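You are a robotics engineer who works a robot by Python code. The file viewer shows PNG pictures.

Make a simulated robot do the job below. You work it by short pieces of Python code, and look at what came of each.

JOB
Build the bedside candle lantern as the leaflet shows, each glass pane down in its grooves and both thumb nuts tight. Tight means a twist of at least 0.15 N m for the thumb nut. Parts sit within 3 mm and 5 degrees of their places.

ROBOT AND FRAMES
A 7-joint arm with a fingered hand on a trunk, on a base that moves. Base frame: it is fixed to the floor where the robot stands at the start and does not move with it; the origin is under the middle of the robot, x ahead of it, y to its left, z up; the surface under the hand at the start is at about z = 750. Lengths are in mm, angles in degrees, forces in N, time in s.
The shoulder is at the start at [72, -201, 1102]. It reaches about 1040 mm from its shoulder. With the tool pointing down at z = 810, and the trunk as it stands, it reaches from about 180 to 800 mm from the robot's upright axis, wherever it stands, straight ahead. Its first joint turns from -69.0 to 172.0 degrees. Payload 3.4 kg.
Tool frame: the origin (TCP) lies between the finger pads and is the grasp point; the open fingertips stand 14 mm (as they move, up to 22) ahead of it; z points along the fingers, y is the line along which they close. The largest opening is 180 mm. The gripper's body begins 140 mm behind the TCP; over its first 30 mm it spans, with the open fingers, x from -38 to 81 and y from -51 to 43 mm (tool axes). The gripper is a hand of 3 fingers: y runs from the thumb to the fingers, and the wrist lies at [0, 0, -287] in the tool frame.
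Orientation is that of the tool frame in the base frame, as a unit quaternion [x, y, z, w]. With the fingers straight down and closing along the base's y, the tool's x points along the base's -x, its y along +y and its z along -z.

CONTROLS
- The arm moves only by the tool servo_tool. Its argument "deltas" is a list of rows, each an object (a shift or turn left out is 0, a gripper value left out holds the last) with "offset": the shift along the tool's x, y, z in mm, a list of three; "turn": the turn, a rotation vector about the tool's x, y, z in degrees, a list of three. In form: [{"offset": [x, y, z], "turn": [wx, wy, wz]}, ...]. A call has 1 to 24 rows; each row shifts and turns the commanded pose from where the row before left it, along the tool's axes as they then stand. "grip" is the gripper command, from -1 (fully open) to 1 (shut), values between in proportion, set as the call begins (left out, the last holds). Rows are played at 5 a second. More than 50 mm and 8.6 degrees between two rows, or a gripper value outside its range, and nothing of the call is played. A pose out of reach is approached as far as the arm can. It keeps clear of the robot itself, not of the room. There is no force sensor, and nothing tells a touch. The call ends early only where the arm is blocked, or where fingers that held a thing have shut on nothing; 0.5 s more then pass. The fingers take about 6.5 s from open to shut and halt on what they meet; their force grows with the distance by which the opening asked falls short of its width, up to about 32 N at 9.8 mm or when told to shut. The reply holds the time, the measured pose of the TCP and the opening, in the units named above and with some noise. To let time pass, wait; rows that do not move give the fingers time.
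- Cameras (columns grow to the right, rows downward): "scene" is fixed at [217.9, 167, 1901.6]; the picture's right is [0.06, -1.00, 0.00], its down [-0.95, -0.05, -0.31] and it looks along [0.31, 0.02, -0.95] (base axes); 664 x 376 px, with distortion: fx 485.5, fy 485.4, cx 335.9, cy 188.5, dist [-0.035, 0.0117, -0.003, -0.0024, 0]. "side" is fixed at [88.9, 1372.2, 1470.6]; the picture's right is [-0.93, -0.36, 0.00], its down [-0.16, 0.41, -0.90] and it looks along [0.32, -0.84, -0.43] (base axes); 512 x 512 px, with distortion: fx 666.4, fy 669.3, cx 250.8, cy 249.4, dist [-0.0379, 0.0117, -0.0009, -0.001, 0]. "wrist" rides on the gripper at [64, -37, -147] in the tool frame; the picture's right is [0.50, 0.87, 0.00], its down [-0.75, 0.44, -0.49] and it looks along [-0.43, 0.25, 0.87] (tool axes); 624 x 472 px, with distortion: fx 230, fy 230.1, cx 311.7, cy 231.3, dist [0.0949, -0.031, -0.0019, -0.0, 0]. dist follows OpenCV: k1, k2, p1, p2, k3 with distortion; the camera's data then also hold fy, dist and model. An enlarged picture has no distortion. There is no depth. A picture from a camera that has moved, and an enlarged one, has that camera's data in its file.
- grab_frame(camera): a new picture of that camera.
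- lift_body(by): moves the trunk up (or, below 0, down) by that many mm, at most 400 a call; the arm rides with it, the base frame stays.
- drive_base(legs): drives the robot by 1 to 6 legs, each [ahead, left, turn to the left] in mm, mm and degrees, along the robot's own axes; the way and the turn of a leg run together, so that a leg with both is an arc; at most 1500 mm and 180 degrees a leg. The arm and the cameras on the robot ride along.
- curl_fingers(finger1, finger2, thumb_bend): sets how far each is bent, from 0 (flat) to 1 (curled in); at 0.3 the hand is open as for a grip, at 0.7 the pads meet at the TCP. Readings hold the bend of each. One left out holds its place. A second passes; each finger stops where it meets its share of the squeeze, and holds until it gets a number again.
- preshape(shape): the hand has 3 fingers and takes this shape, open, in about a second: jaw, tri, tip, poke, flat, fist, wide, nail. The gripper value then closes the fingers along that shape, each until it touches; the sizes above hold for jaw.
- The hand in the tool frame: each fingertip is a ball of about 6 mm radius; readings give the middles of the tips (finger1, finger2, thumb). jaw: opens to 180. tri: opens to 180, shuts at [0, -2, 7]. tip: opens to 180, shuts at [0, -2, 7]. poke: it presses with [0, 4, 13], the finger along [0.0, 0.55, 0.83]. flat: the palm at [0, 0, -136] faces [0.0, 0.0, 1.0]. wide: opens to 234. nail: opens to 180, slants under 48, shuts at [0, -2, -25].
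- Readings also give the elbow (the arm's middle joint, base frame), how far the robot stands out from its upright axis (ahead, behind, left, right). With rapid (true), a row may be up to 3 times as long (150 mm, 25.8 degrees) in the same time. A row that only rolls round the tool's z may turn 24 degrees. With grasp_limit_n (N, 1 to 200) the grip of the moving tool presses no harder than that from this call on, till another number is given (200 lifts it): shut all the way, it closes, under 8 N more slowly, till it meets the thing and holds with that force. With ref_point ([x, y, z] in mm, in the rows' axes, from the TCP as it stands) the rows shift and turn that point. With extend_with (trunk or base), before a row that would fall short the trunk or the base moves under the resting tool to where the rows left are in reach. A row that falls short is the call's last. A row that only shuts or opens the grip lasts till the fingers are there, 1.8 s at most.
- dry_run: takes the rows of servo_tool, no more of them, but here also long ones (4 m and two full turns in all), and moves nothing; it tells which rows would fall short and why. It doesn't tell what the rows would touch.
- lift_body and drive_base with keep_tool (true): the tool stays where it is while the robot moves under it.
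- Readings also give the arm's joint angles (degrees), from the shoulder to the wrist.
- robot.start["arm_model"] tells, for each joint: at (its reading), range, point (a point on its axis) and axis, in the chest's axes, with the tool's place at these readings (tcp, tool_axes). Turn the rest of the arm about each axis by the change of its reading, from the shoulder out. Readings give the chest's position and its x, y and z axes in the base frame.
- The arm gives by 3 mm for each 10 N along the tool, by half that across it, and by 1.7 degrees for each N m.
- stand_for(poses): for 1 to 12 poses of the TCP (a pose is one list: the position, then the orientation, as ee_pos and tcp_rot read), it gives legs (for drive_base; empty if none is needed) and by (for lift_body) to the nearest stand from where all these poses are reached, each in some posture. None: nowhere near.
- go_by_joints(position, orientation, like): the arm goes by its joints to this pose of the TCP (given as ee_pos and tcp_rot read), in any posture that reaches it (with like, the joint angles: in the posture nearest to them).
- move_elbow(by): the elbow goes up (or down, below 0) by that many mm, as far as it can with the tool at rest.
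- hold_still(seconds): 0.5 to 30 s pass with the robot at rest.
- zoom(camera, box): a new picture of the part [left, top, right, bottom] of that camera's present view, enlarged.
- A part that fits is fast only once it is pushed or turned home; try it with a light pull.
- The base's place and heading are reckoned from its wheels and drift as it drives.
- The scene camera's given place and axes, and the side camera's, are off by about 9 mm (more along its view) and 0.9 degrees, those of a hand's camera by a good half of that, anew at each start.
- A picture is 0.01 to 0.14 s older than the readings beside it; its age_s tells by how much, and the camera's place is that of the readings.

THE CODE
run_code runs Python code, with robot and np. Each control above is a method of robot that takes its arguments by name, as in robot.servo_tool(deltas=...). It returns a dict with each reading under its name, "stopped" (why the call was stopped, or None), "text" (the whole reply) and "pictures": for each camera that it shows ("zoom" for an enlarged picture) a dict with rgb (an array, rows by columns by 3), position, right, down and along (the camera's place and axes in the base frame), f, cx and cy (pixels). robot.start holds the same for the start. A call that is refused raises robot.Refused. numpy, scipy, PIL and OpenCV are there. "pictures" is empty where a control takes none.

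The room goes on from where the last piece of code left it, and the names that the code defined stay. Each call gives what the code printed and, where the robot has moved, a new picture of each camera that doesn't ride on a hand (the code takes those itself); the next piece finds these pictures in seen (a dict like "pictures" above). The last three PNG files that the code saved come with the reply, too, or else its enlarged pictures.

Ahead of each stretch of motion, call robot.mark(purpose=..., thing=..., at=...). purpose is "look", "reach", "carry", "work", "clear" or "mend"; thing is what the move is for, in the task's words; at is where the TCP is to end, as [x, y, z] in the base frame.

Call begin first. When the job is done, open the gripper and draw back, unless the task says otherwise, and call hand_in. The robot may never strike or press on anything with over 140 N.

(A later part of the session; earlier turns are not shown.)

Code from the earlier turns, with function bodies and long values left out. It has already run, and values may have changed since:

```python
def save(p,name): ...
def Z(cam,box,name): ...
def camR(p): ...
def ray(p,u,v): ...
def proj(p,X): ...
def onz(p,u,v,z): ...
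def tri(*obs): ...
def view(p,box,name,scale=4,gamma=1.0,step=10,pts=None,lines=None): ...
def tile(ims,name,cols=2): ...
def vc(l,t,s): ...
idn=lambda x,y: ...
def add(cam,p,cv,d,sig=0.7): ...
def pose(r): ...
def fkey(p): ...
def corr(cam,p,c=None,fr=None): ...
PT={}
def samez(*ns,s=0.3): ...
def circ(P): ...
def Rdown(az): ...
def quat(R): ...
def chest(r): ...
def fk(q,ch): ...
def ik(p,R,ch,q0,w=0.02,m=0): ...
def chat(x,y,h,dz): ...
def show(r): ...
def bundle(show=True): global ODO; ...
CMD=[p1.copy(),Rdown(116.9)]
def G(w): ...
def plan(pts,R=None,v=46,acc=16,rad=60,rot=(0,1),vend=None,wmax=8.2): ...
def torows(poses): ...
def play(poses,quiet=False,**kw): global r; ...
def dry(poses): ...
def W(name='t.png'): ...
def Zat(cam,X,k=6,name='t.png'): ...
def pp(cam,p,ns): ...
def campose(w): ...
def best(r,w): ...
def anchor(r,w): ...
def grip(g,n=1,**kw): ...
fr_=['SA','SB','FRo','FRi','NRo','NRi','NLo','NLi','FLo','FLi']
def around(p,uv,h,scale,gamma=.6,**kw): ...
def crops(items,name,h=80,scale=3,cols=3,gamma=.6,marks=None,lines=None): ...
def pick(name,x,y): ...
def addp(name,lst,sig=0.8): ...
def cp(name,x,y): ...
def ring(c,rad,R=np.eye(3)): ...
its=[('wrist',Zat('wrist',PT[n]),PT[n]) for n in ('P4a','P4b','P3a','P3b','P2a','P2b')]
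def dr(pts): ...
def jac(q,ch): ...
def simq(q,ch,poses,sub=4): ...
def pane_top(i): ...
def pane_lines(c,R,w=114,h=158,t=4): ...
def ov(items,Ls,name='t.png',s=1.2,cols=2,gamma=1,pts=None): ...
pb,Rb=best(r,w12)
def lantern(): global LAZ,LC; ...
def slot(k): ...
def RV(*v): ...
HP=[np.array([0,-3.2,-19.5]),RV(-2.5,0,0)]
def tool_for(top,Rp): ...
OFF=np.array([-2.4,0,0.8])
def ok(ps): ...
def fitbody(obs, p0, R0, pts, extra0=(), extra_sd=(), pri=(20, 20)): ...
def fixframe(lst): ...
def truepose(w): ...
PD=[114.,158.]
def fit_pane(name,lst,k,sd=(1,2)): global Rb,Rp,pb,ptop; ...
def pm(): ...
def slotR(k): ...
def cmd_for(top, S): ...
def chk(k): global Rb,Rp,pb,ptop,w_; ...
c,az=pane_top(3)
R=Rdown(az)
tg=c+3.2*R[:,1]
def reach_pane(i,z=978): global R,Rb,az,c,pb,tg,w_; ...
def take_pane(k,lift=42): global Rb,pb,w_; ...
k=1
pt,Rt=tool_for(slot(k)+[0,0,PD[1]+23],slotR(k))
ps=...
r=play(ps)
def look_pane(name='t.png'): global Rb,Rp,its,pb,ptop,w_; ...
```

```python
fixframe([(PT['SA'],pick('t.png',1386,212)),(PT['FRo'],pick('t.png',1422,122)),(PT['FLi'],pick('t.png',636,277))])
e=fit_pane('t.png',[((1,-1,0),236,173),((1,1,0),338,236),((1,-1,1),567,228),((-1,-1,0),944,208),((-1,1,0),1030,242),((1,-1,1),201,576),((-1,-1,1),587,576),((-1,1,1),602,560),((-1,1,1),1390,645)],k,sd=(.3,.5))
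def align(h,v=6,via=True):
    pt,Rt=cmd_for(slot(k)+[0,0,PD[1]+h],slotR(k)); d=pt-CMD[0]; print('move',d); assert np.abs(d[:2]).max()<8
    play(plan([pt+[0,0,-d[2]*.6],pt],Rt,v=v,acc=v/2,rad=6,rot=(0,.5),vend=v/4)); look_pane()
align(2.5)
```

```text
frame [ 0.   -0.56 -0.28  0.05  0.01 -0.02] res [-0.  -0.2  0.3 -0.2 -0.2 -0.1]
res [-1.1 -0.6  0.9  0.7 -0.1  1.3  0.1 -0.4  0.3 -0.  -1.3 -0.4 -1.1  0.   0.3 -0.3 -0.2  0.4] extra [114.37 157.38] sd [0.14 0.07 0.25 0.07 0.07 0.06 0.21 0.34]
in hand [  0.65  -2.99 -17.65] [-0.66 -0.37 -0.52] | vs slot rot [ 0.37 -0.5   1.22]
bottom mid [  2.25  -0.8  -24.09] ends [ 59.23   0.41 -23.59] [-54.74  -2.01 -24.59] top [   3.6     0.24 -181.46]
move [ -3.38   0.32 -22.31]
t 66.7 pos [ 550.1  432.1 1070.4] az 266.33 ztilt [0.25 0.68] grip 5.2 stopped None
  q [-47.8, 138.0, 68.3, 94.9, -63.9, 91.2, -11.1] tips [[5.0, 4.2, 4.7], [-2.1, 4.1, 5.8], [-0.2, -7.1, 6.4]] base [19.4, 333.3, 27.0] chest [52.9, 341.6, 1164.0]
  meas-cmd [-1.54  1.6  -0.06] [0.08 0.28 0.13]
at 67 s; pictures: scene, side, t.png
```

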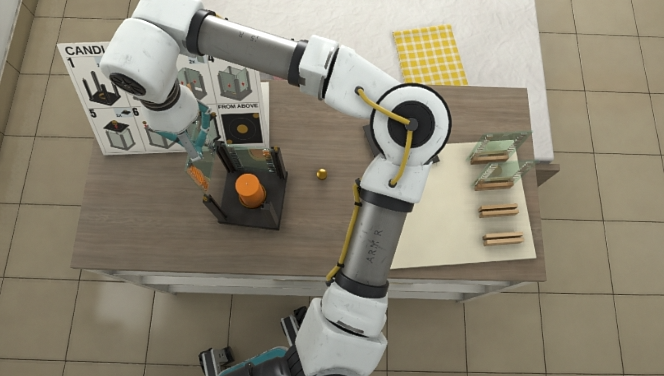

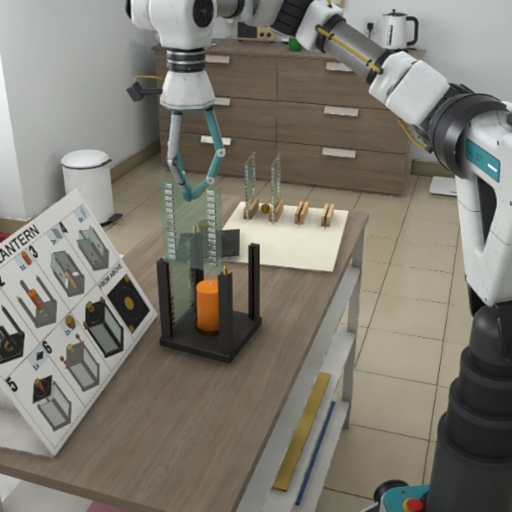

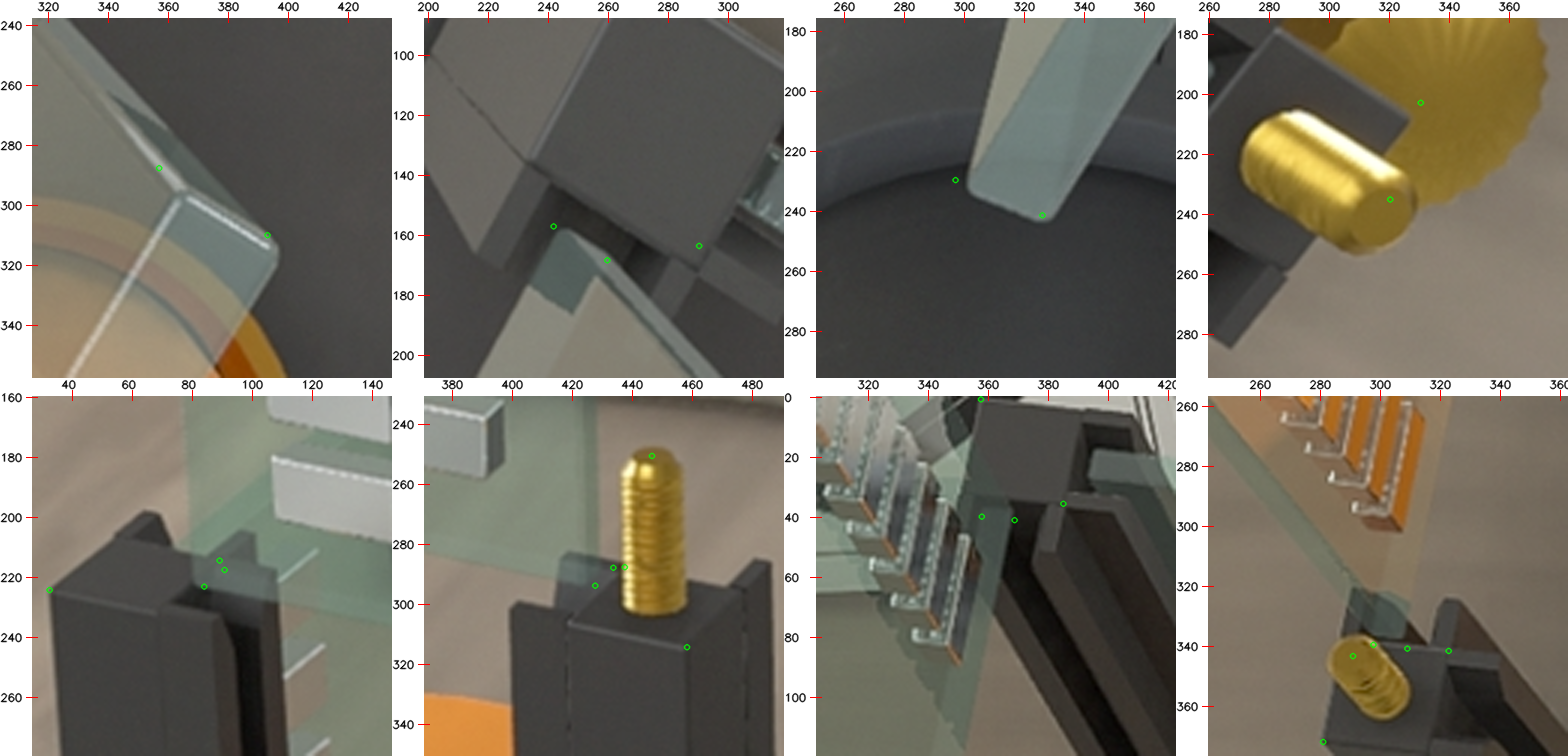

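```python
fixframe([(PT['SA'],pick('t.png',1383,220)),(PT['FRo'],pick('t.png',1411,119)),(PT['FLi'],pick('t.png',698,271))])
e=fit_pane('t.png',[((1,-1,0),184,186),((1,1,0),285,251),((1,-1,1),564,225),((-1,-1,0),964,193),((-1,1,0),1050,226),((1,-1,1),192,583),((-1,-1,1),584,584),((-1,1,1),1404,641)],k,sd=(.3,.5))
```

```text
frame [-0.01 -0.77 -0.7   0.07  0.02 -0.  ] res [-0.1 -0.5  0.7  0.8 -0.6 -0.9]
res [-1.1 -0.3  1.3  0.4 -0.7  0.8 -0.1 -0.5  0.1  0.2 -0.4 -0.5 -0.2  0.3  0.7 -0.6] extra [114.24 156.79] sd [0.13 0.08 0.25 0.07 0.06 0.06 0.21 0.32]
in hand [  0.83  -2.84 -17.61] [-0.54 -0.3  -0.45] | vs slot rot [ 0.14  0.06 -0.18]
bottom mid [-0.9  -0.64 -2.1 ] ends [56.1  -0.82 -2.16] [-57.9   -0.46  -2.04] top [  -1.07   -0.24 -158.89]
at 67 s; pictures: none, as the robot has not moved
```

```python
def enter(depth=7,gain=1):
    b=ptop+Rp@[0,0,PD[1]]-slot(k); d=-gain*b*[1,1,0]; p=CMD[0].copy(); S=CMD[1].copy(); tot=b[2]+depth
    play([(p+.6*d,S),(p+d+[0,0,-.3],S)]+[(p+d+[0,0,-tot*f],S) for f in (.12,.28,.5,.75,1)]); look_pane()
enter()
```

```text
t 68.5 pos [ 550.6  429.5 1060.4] az 266.22 ztilt [0.25 0.68] grip 5.2 stopped None
  q [-49.3, 137.4, 69.0, 95.7, -65.1, 90.9, -10.5] tips [[5.0, 4.2, 4.7], [-2.1, 4.1, 5.8], [-0.2, -7.1, 6.4]] base [19.4, 333.3, 27.0] chest [53.0, 340.7, 1164.9]
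  meas-cmd [-1.9  -0.31 -0.81] [0.08 0.28 0.02]
at 69 s; pictures: scene, side, t.png
```

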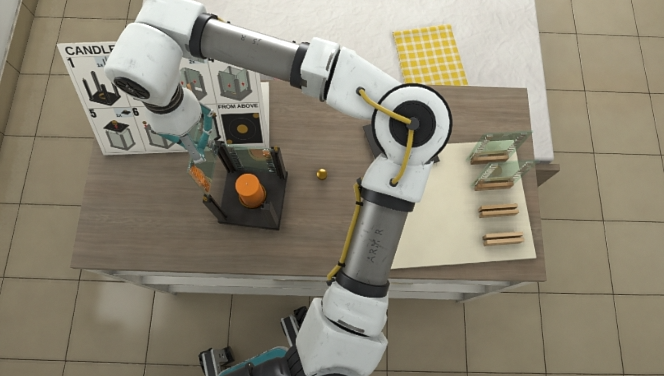

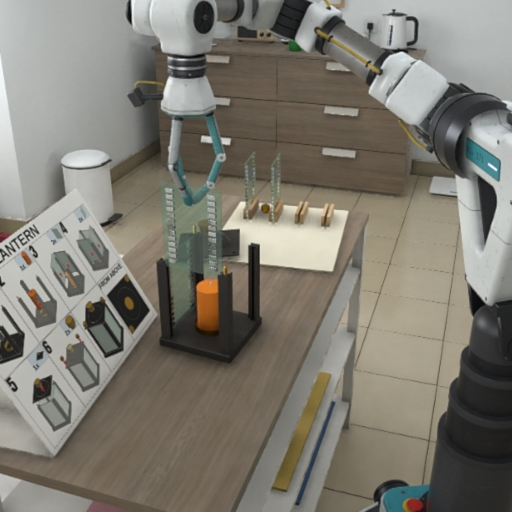

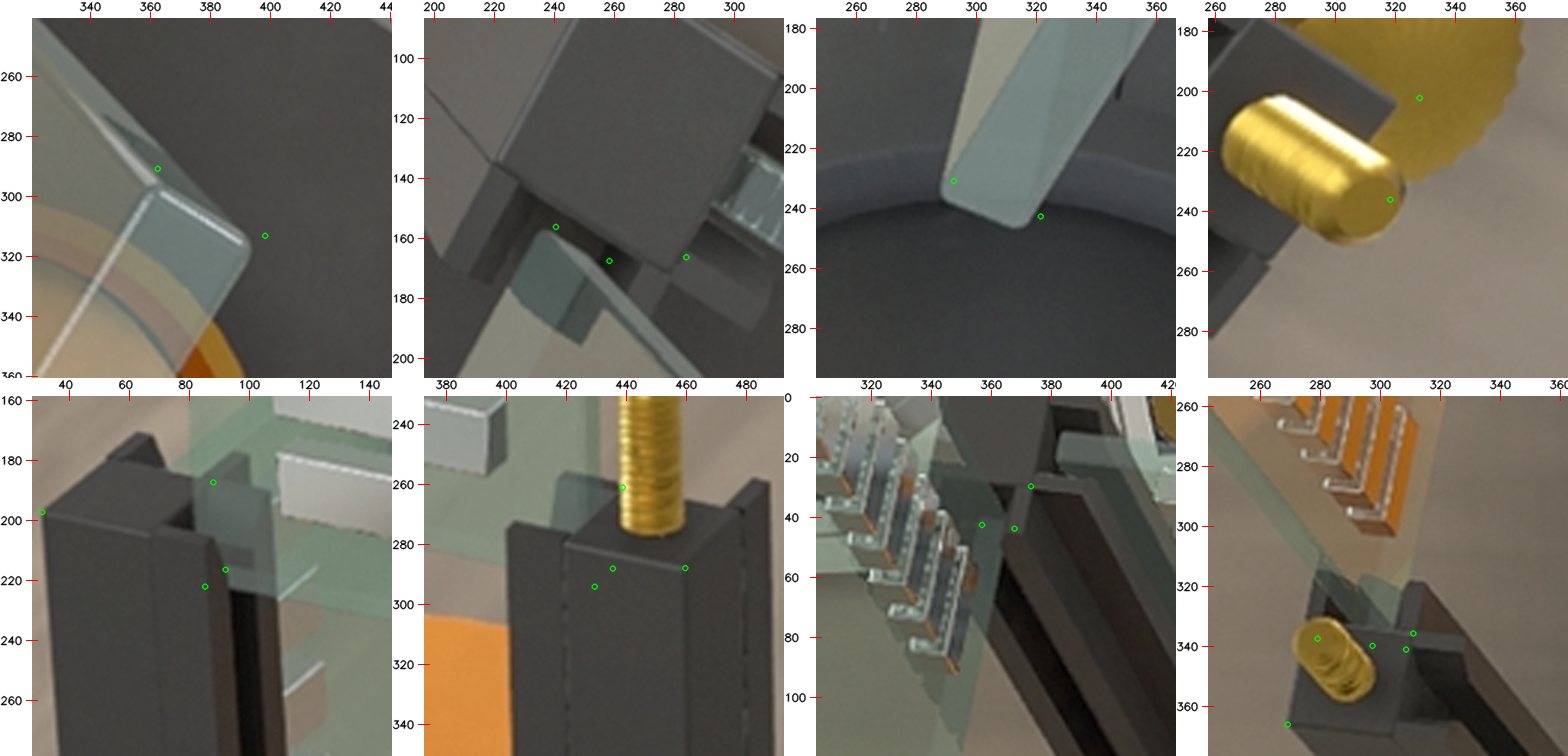

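```python
def slide():
    dxy=(slot(k)-ptop)*[1,1,0]; dz=926.5-2.0-ptop[2]; print(dxy,dz)
    play(plan([CMD[0]+.8*dxy+[0,0,-20],CMD[0]+.8*dxy+[0,0,dz]],v=13,acc=2.5,vend=1.5,rad=10)); chk(k)
slide()
```

```text
[ 1.17  1.42 -0.  ] -154.4899575511265
t 72.4 pos [551.3 431.3 909.4] az 266.22 ztilt [0.36 0.56] grip 5.4 stopped None
  q [-55.0, 138.3, 55.4, 102.3, -71.7, 71.8, -8.1] tips [[4.1, 3.4, 5.5], [-2.7, 3.2, 6.3], [-0.5, -8.4, 6.4]] base [19.5, 333.3, 26.9] chest [51.6, 341.5, 1164.6]
  meas-cmd [-2.14  0.36  2.68] [-0.04  0.17  0.02]
[551.69 430.05 909.1 ] top vs slot [0.23 0.58 3.28]
at 72 s; pictures: scene, side, t.png
```

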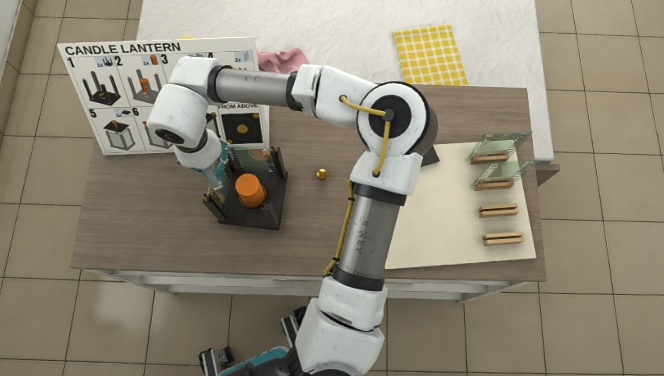

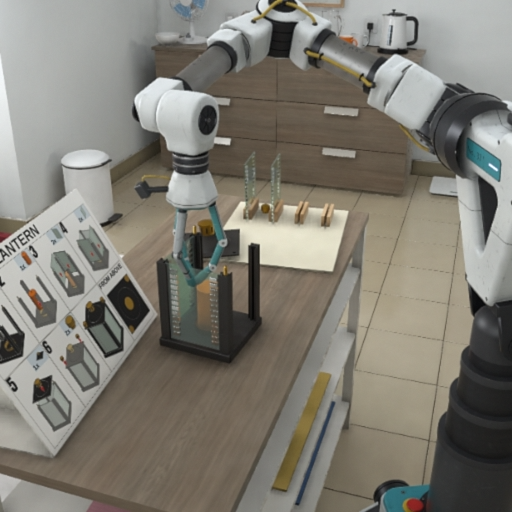

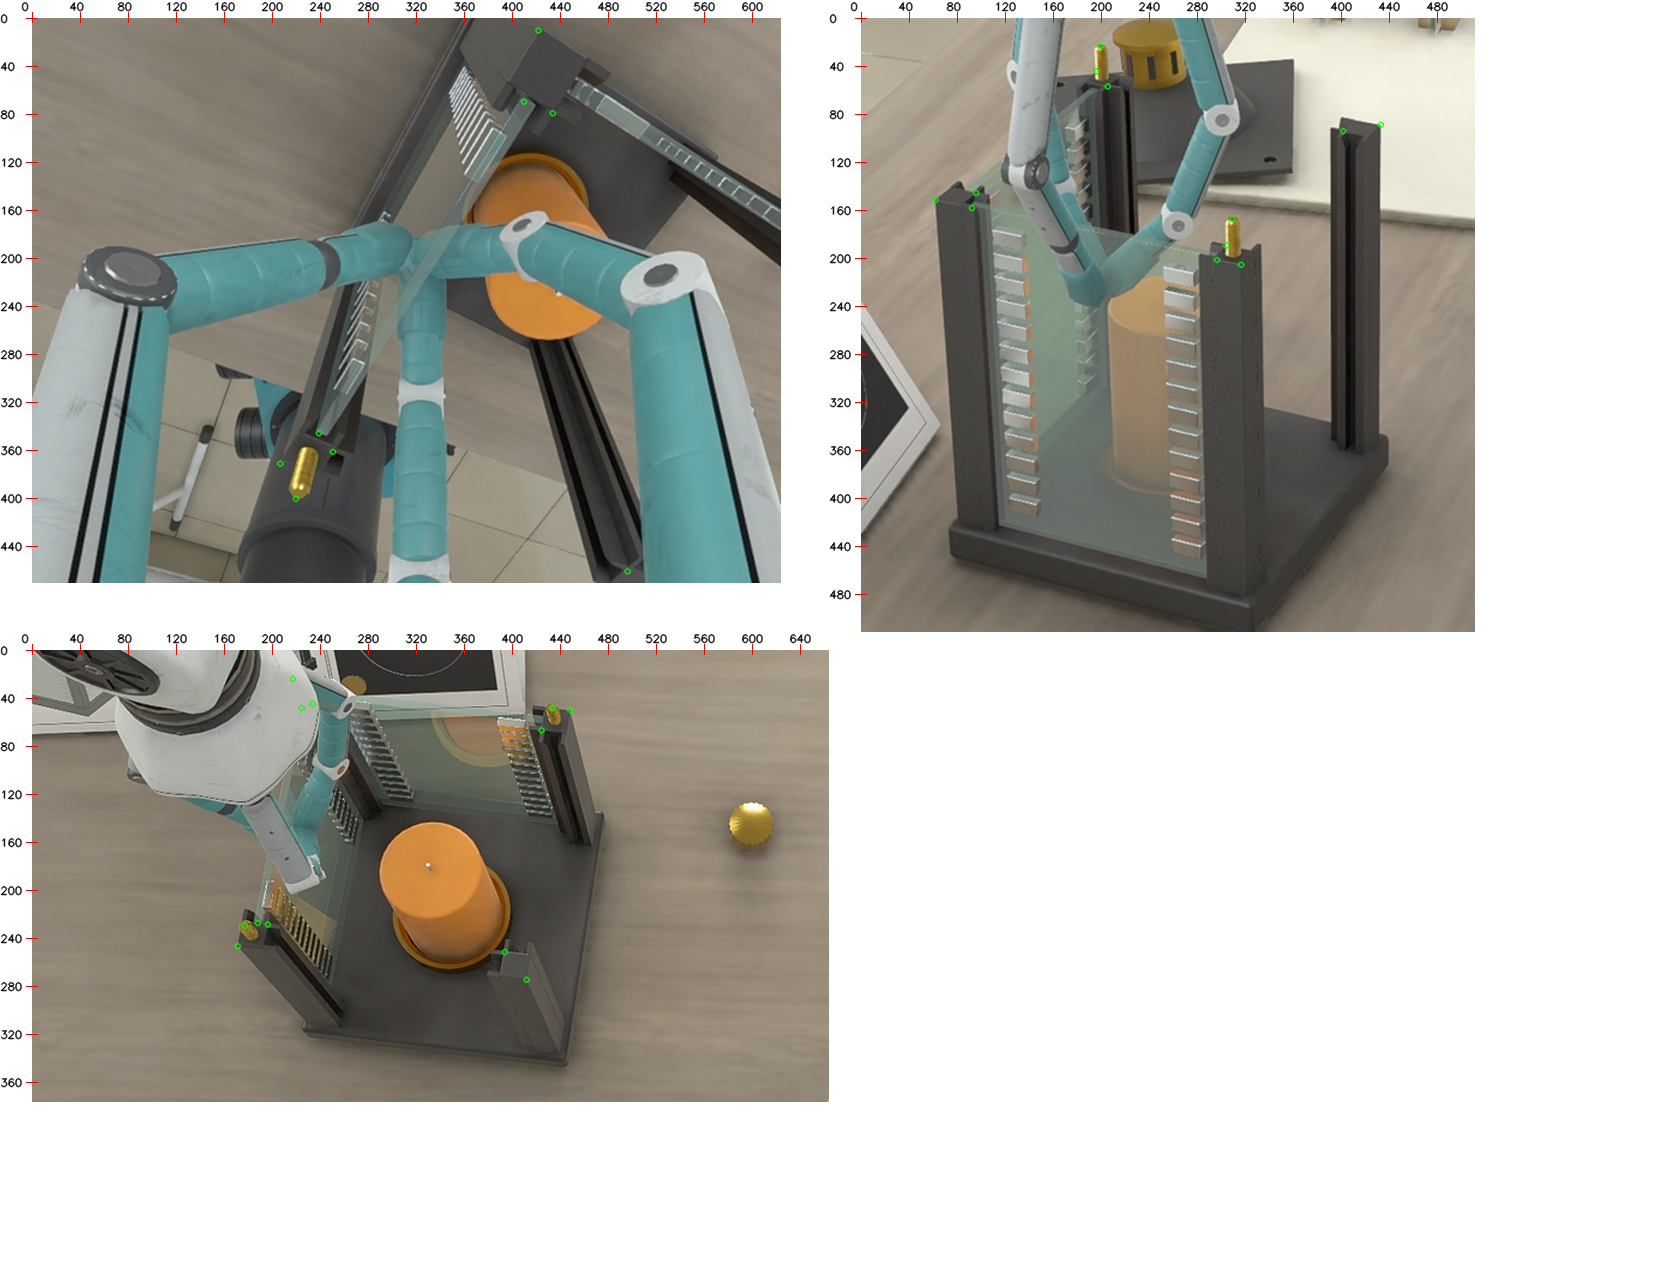

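```python
robot.mark(purpose='clear',thing='glass pane',at=(pb+[0,0,70]).tolist())
r=grip(G(24))
c,az=pane_top(2); R=Rdown(az); tg=c+3.2*R[:,1]
h=[(CMD[0]+[0,0,80],266),([tg[0],tg[1],975],az),(tg+[0,0,-16],az),(tg+[0,0,25],az)]
x=dr(h+[([600,-110,950],az),([570,40,965],183),([495,180,1118],177),([484,372,1114],177),([484,372,907],177)])
assert x['text'].startswith('every')
reach_pane(2)
```

```text
t 74.0 pos [550.7 430.  907.1] az 266.22 ztilt [0.36 0.56] grip 22.1 stopped None
  q [-55.1, 138.3, 55.3, 102.3, -71.8, 71.6, -8.2] tips [[16.6, 9.2, 8.2], [-16.5, 8.2, 7.7], [0.7, -16.8, 7.8]] base [19.4, 333.3, 27.0] chest [51.7, 341.3, 1164.6]
  meas-cmd [-2.74 -0.94  0.38] [-0.04  0.17  0.02]
every row is in reach
23
t 79.2 pos [ 612.9 -220.4  897.2] az 187.46 ztilt [-0.25  0.07] grip 31.4 stopped None
  q [-57.0, 72.3, 83.9, 72.7, -103.6, 105.3, -16.8] tips [[20.0, 11.9, 8.4], [-19.8, 11.0, 8.3], [0.6, -23.0, 8.1]] base [19.4, 333.3, 26.9] chest [57.7, 340.3, 1146.9]
  meas-cmd [-3.37  2.98 -0.04] [0.07 0.25 0.21]
err in tool [-2.28  1.4   0.15]
at 79 s; pictures: scene, side, t.png
```

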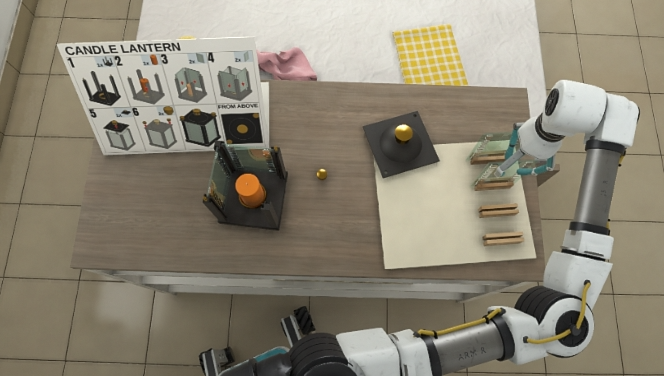

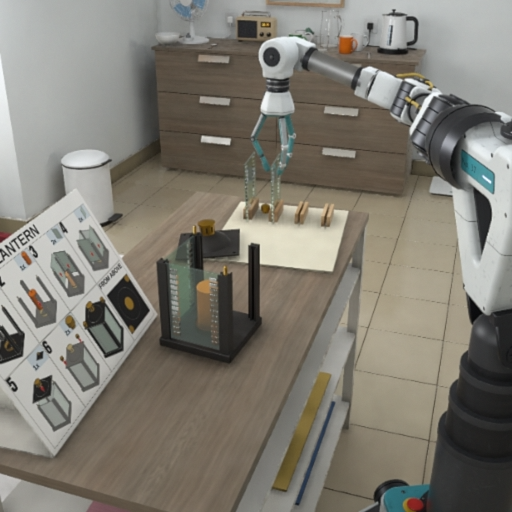

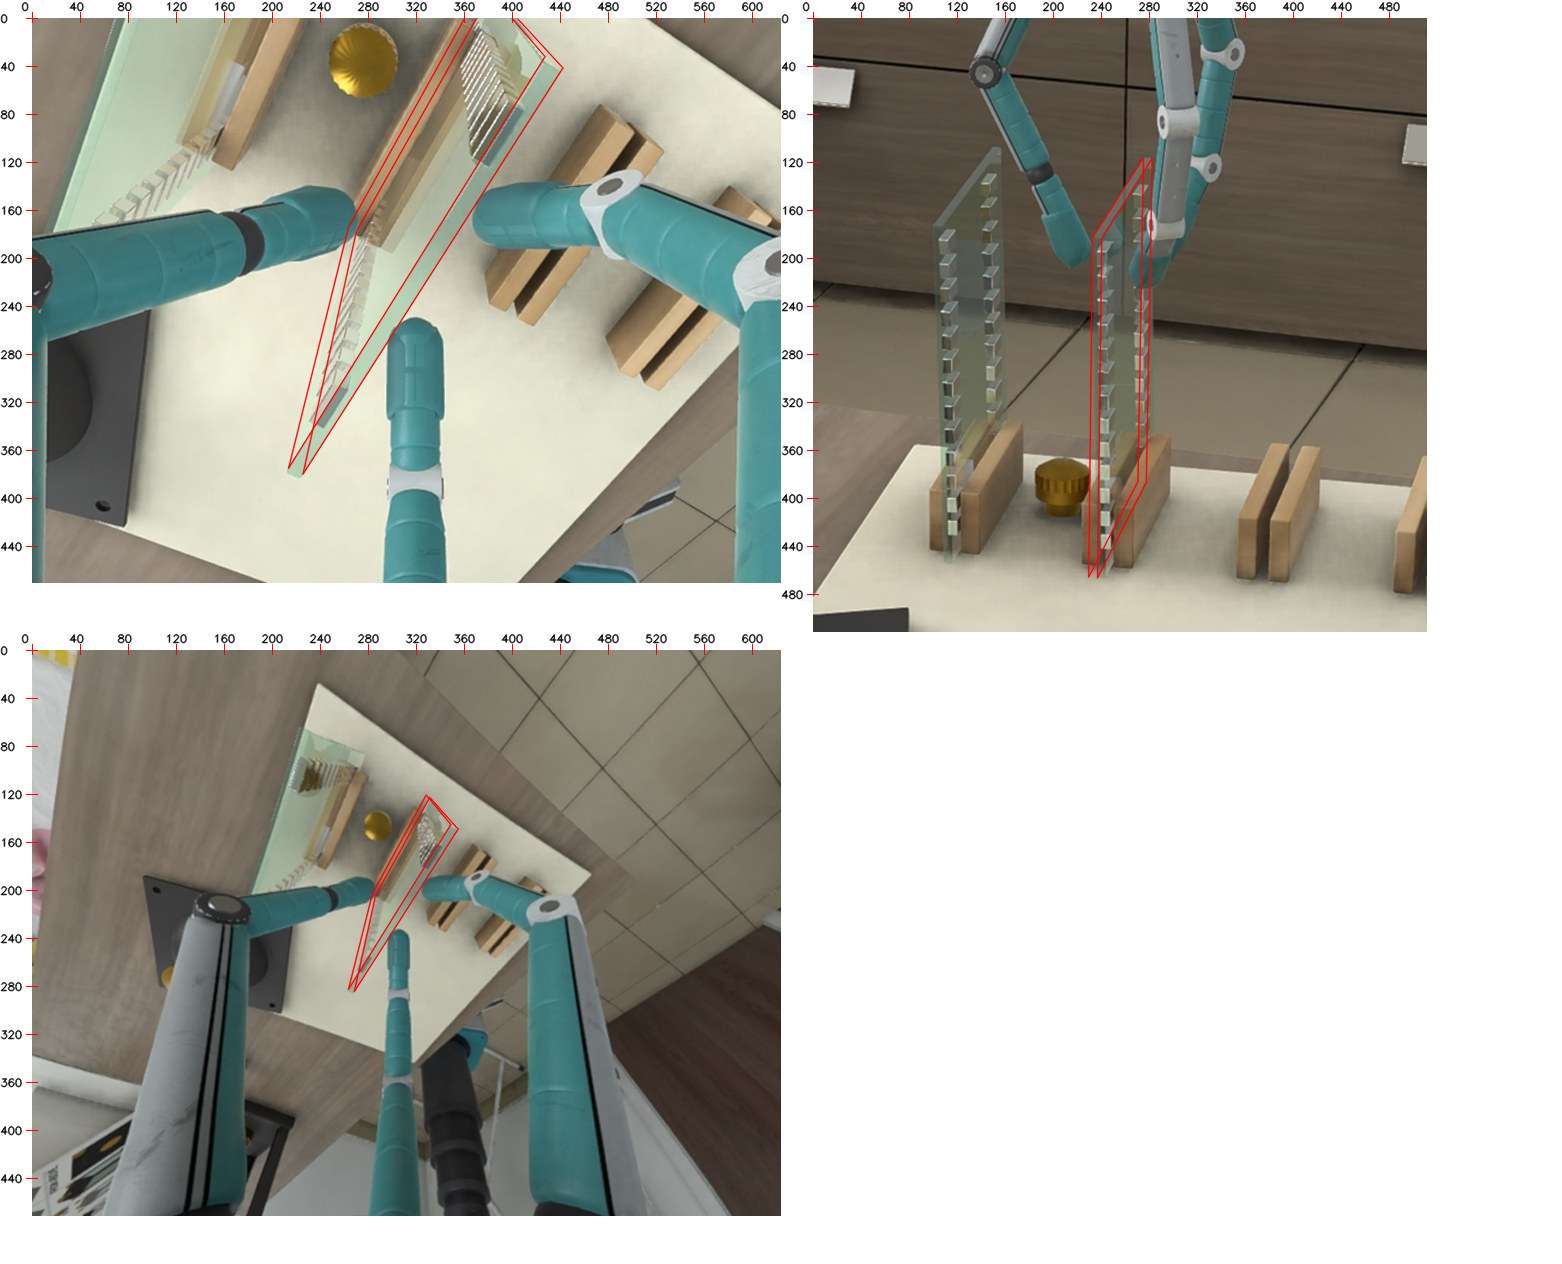

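```python
n2a=Zat('wrist',[649,-230,778],5)
def take_pane(k,lift=42):
    global w_,pb,Rb
    grip(1,grasp_limit_n=16); assert 0.5<r['grip_width']<7
    g=best(r,W())[0]; HP[:]=[np.array([(R.T@(c-g))[0],-3.1,-(c[2]-g[2])-1.5]),RV(-1.0,0,0)]
    robot.mark(purpose='carry',thing='glass pane',at=(slot(k)-[0,0,22]).tolist())
    play(plan([CMD[0]+[1,0,lift]],v=14,acc=5,vend=5))
    w_=W(); pb,Rb=best(r,w_); c2=pb+Rb@HP[0]
    ov([('wrist',Zat('wrist',c2,2.5)),('side',Zat('side',c2+[0,0,-90],5))],pane_lines(c2,Rb@HP[1],*PD))
k=2; take_pane(k,46)
```

```text
t 81.8 pos [ 613.2 -220.2  896.9] az 187.46 ztilt [-0.1   0.24] grip 1.1 stopped None
  q [-57.0, 72.3, 83.9, 72.7, -103.5, 105.3, -16.7] tips [[4.0, 5.2, 7.7], [-4.0, 5.2, 5.4], [0.7, -6.0, 6.9]] base [19.4, 333.3, 27.0] chest [57.9, 340.1, 1146.9]
  meas-cmd [-3.07  3.18 -0.34] [0.24 0.1  0.21]
t 83.5 pos [ 616.9 -222.2  945.4] az 187.46 ztilt [-0.1   0.24] grip 1.2 stopped None
  q [-52.0, 74.7, 88.0, 71.2, -107.9, 113.2, -18.2] tips [[4.2, 3.7, 7.5], [-3.7, 4.6, 6.8], [0.1, -7.6, 7.7]] base [19.4, 333.3, 27.0] chest [58.1, 340.1, 1146.6]
  meas-cmd [-0.37  1.18  2.16] [0.24 0.1  0.21]
at 83 s; pictures: scene, side, t.png
```

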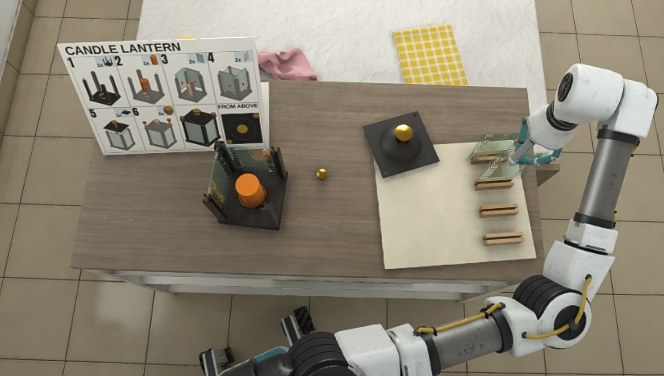

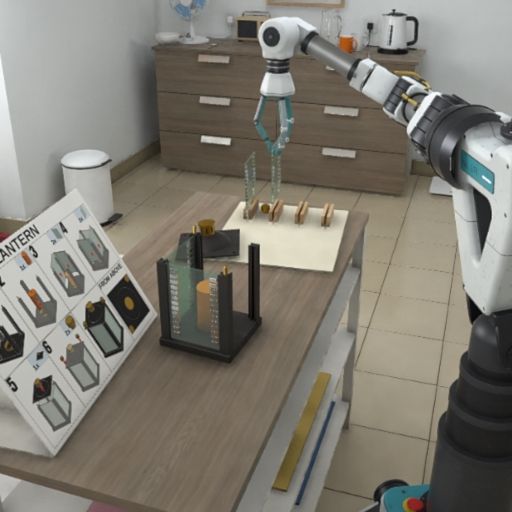

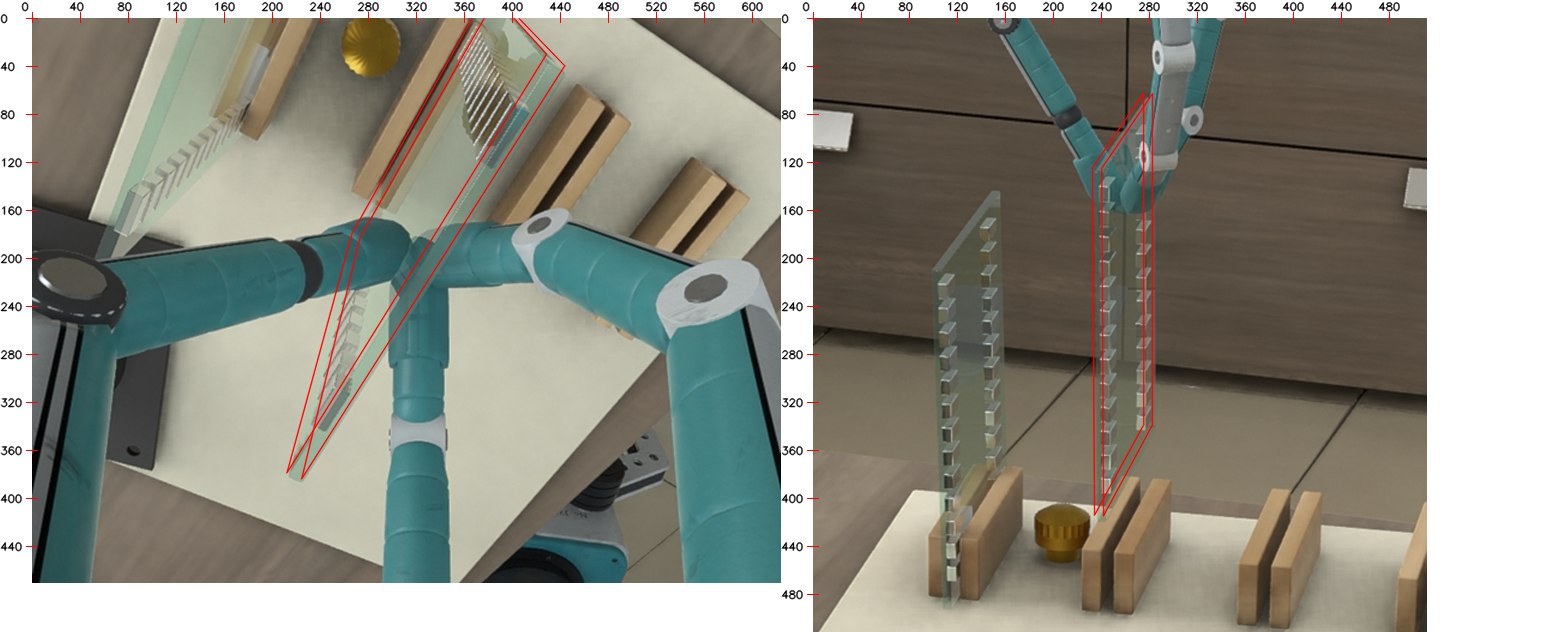

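```python
HP[1]=RV(-1.5,0,0); HP[0][1]=-2.8
OFF=np.array([-1.8,0.5,0.6])
pt,Rt=tool_for(slot(k)+[0,0,PD[1]+23],slotR(k)); print(pt)
ps=plan([[600,-110,953],[568,40,968],[500,180,1118],[pt[0],pt[1]-25,1113],pt-OFF],Rt,v=40,acc=9,rad=[40,70,50,25],rot=(.25,.92)); print(len(ps))
assert len(ps)<=24 and ok(ps)
r=play(ps); look_pane(); print(pb)
```

```text
[ 482.01  375.5  1090.65]
22
would fall short: row 12, 13, 14, 15 (row 12: joint 1, 6 at its end (1 is at the shoulder); short by 36.0 mm and 1.0 degrees; another posture of the arm reaches the last pose; with extend_with the robot looks for a place from which the rows are in reach)
fingertips at the last pose, as now bent (base frame): [[478.0, 373.0, 1084.0], [479.0, 381.0, 1085.0], [490.0, 376.0, 1084.0]]
Traceback (most recent call last):
  File "code54", line 6, in <module>
    assert len(ps)<=24 and ok(ps)
           ^^^^^^^^^^^^^^^^^^^^^^
AssertionError
at 83 s; pictures: scene, side
```

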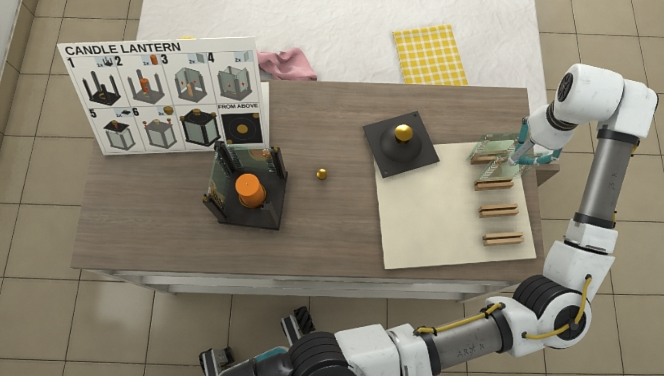

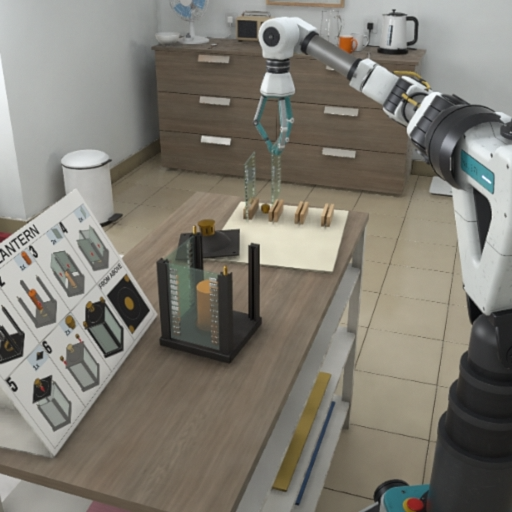

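```python
cands=[[[600,-110,953],[585,40,968],[575,180,1112],[pt[0]+10,pt[1]-25,1110]],
[[600,-110,950],[585,80,960],[560,190,1110],[pt[0]+8,pt[1]-25,1110]],
[[600,-110,950],[565,120,955],[535,200,1110],[pt[0]+6,pt[1]-25,1110]],
[[600,-110,950],[585,120,955],[570,200,1110],[pt[0]+10,pt[1]-25,1110]]]
for cd in cands:
    print([ok(plan([np.array(x)+[0,0,dz] for x in cd]+[pt-OFF],Rt,v=40,acc=9,rad=[40,70,50,25],rot=(.25,.92))) for dz in (0,20)])
```

```text
would fall short: row 11, 12, 13, 14 (row 11: joint 1, 6 at its end (1 is at the shoulder); short by 37.0 mm and 1.0 degrees; another posture of the arm reaches the last pose; with extend_with the robot looks for a place from which the rows are in reach)
fingertips at the last pose, as now bent (base frame): [[478.0, 373.0, 1084.0], [478.0, 381.0, 1085.0], [489.0, 376.0, 1084.0]]
[True, False]
[True, True]
[True, True]
[True, True]
at 83 s; pictures: scene, side
```

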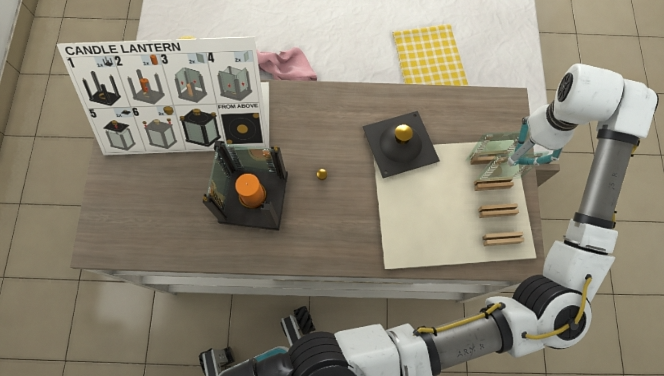

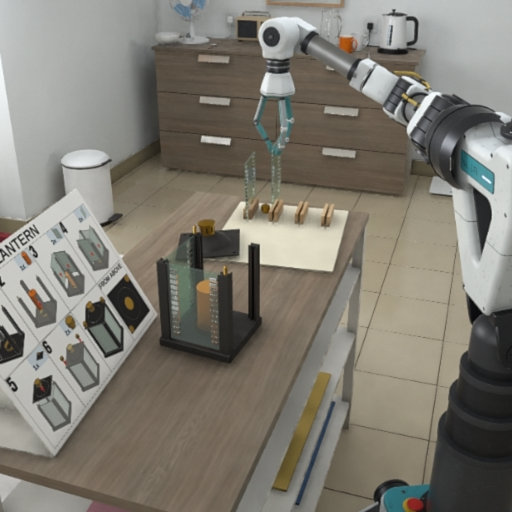

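```python
ps=plan([[600,-110,950],[575,100,958],[548,195,1112],[pt[0]+7,pt[1]-25,1110],pt-OFF],Rt,v=40,acc=9,rad=[40,70,50,25],rot=(.25,.92)); print(len(ps))
assert len(ps)<=24 and ok(ps)
r=play(ps); look_pane(); print(pb)
```

```text
22
t 89.3 pos [ 482.5  376.6 1091.6] az 176.51 ztilt [1.22 0.21] grip 1.8 stopped None
  q [-30.5, 132.0, 62.6, 108.6, -56.4, 92.8, 83.6] tips [[4.2, 3.7, 7.5], [-5.1, 4.2, 6.0], [0.1, -7.6, 7.7]] base [19.4, 333.3, 27.0] chest [59.9, 346.0, 1137.6]
  meas-cmd [-1.31  1.6   1.55] [0.3  0.27 0.04]
[ 482.31  376.44 1091.93]
at 89 s; pictures: scene, side, t.png
```

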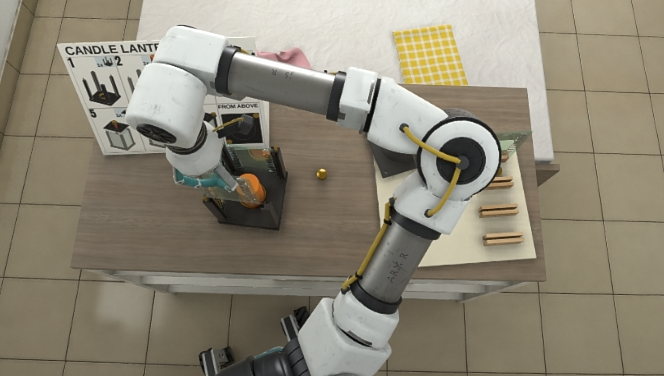

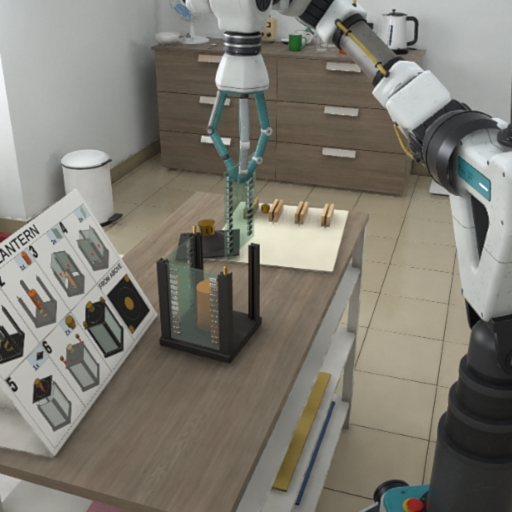

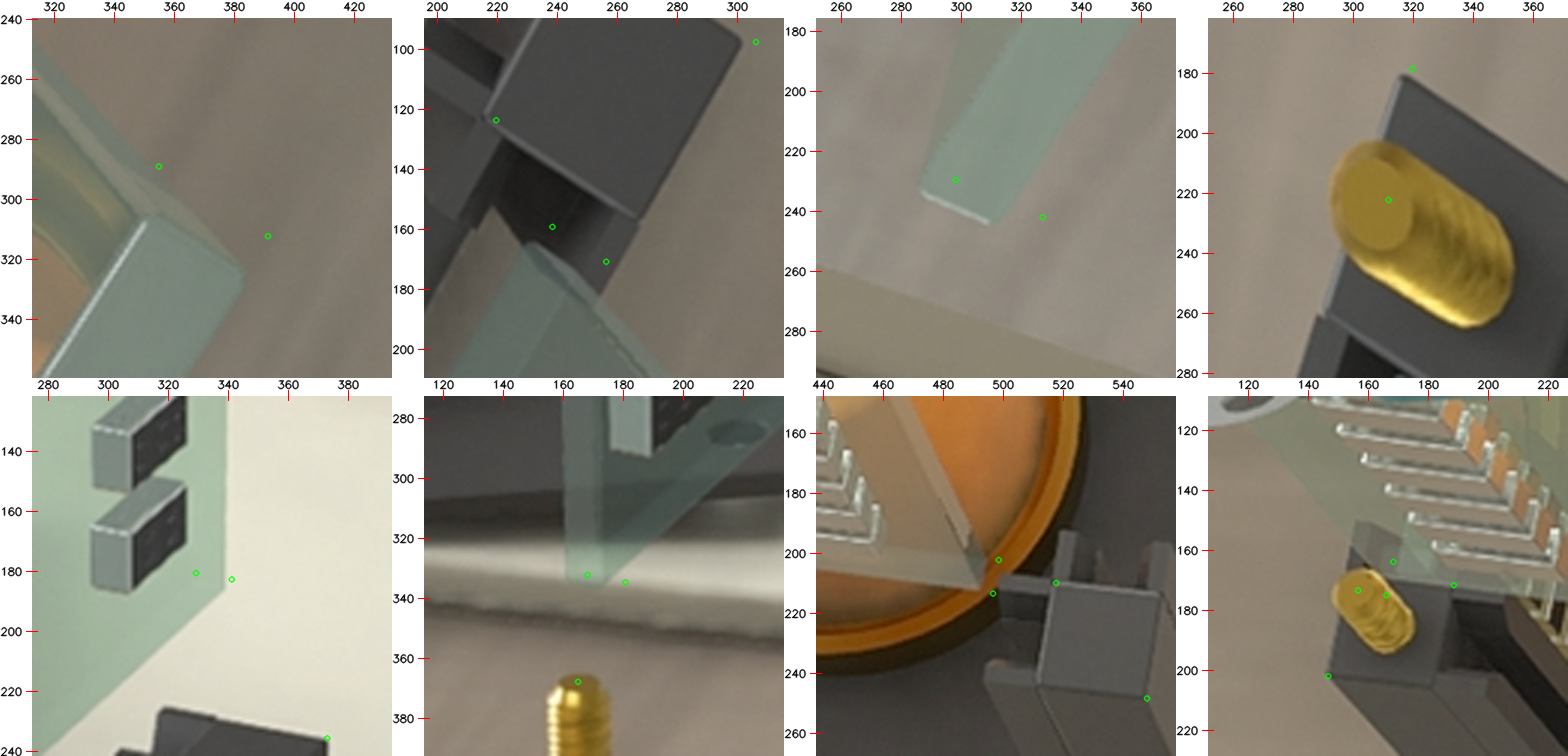

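```python
fixframe([(PT['SA'],pick('t.png',1377,205)),(PT['FRo'],pick('t.png',1400,71)),(PT['NRi'],pick('t.png',481,119)),(PT['NRo'],pick('t.png',745,37))])
e=fit_pane('t.png',[((1,-1,0),150,209),((1,1,0),249,275),((1,-1,1),530,239),((-1,-1,0),917,191),((-1,1,0),996,227),((1,1,1),225,590),((-1,-1,1),567,580),((-1,1,1),603,587),((1,1,1),982,590)],k,sd=(.3,.5))
align(2.5)
```

```text
frame [ 0.54  0.21 -0.4  -0.    0.01  0.06] res [-0.3 -0.9  0.1  0.   1.1 -0.  -0.5  1.2]
res [-1.7 -0.7  1.1  0.8 -0.2  0.5 -0.8 -0.4  1.7  0.1  0.4 -0.9 -0.8 -0.2 -0.2  0.1  0.4  0.8] extra [114.09 157.36] sd [0.09 0.15 0.29 0.06 0.06 0.06 0.24 0.39]
in hand [  1.2   -3.15 -18.88] [-1.14 -0.06  0.82] | vs slot rot [ 0.11 -0.38  0.8 ]
bottom mid [ -2.91  -0.58 -23.89] ends [ 54.08   0.21 -23.51] [-59.9   -1.37 -24.27] top [  -1.86   -0.28 -181.25]
move [ -0.45  -2.   -22.11]
t 91.2 pos [ 482.1  374.2 1068.3] az 177.09 ztilt [ 1.2  -0.44] grip 1.8 stopped None
  q [-31.5, 131.5, 61.1, 110.9, -57.9, 90.6, 83.8] tips [[4.2, 3.7, 7.5], [-5.1, 4.2, 6.0], [0.1, -7.6, 7.7]] base [19.4, 333.3, 27.0] chest [59.9, 345.9, 1137.6]
  meas-cmd [-1.26  1.2   0.36] [ 0.02  0.16 -0.2 ]
at 91 s; pictures: scene, side, t.png
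```

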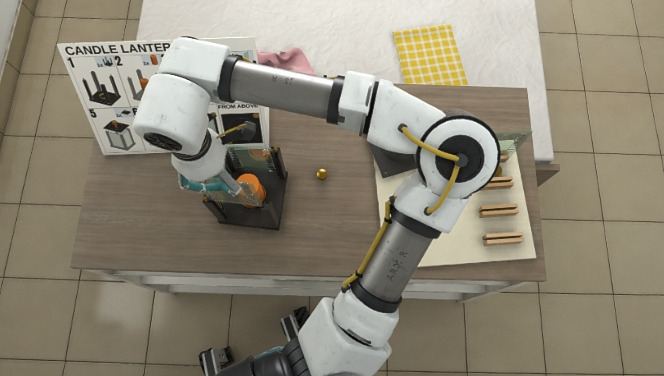

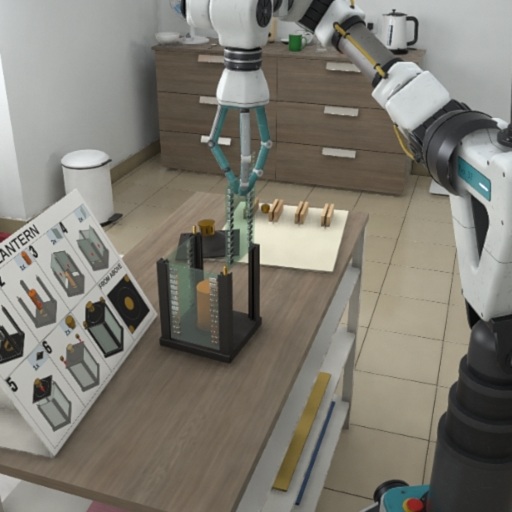

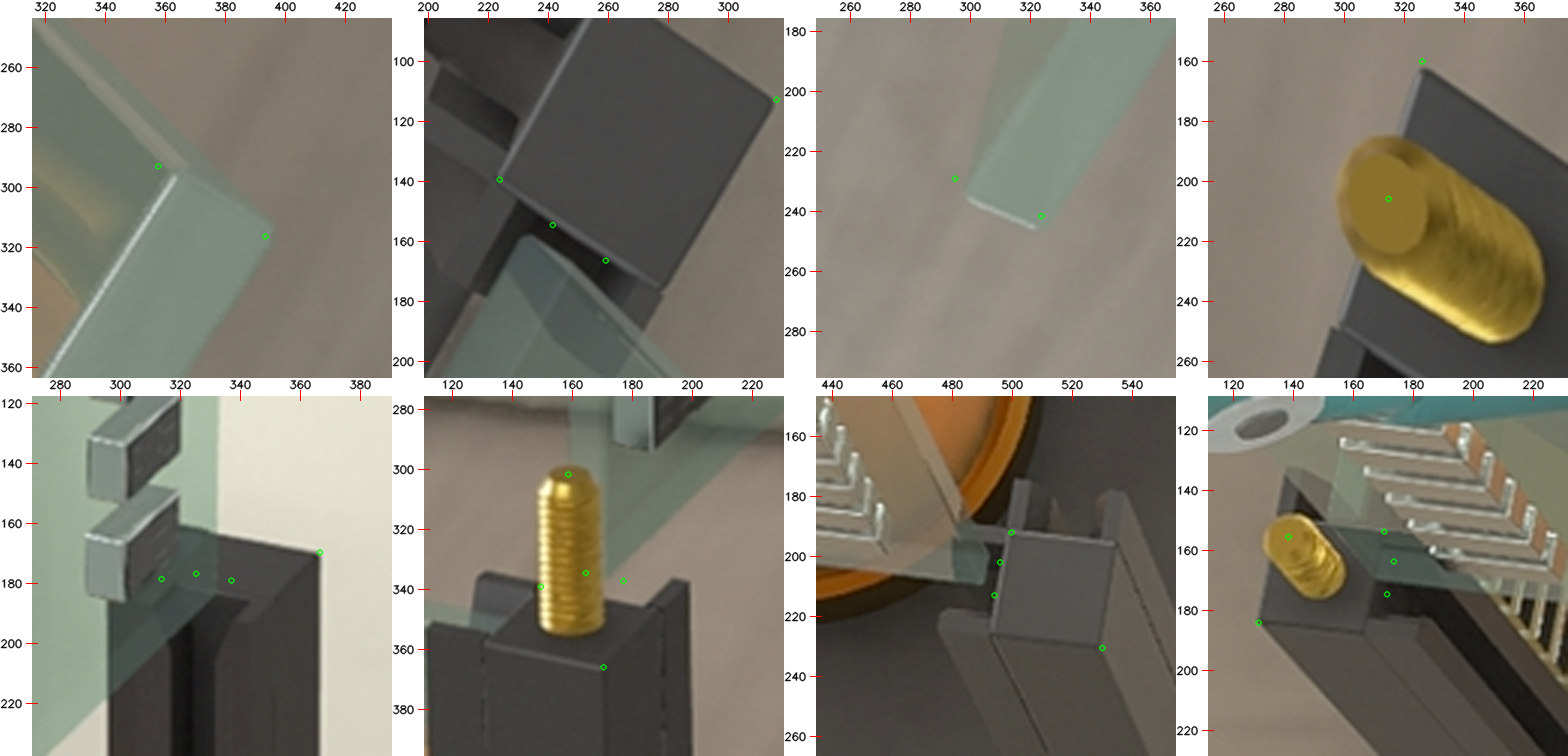

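```python
fixframe([(PT['SA'],pick('t.png',1386,203)),(PT['FRo'],pick('t.png',1420,66)),(PT['NRi'],pick('t.png',497,180)),(PT['NRo'],pick('t.png',777,101))])
e=fit_pane('t.png',[((1,-1,0),180,165),((1,1,0),279,231),((1,-1,1),524,230),((-1,-1,0),963,197),((-1,1,0),1042,233),((1,1,1),217,588),((1,1,1),983,586),((-1,1,1),1378,579)],k,sd=(.3,.5))
b=ptop+Rp@[0,0,PD[1]]-slot(k); assert np.abs(b[:2]).max()<2 and 0.5<b[2]<5
enter(gain=.8)
```

```text
frame [ 0.06 -0.09 -0.03  0.01 -0.01  0.03] res [ 0.2 -0.2  0.1 -0.3  0.4  0.4 -0.7  0. ]
res [-1.2 -0.6  1.3  0.8  0.1  0.7 -1.2 -0.4  1.4 -0.1 -0.5 -0.4  1.2 -0.4 -0.4  0.1] extra [114.02 157.04] sd [0.09 0.15 0.29 0.06 0.06 0.07 0.24 0.33]
in hand [  1.41  -2.96 -19.1 ] [-0.52 -0.59  0.88] | vs slot rot [ 0.69 -0.37  0.31]
bottom mid [-0.47 -1.53 -1.46] ends [56.53 -1.23 -1.09] [-57.46  -1.84  -1.83] top [   0.55    0.37 -158.49]
t 93.2 pos [ 480.4  373.6 1060.8] az 177.00 ztilt [ 1.2  -0.44] grip 1.8 stopped None
  q [-31.8, 131.3, 60.5, 111.7, -58.5, 89.6, 84.2] tips [[4.3, 3.0, 6.5], [-5.1, 4.2, 6.0], [0.1, -7.6, 7.7]] base [19.4, 333.3, 27.0] chest [59.9, 345.9, 1137.6]
  meas-cmd [-1.71  0.89  1.72] [ 0.02  0.16 -0.28]
at 93 s; pictures: scene, side, t.png
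```

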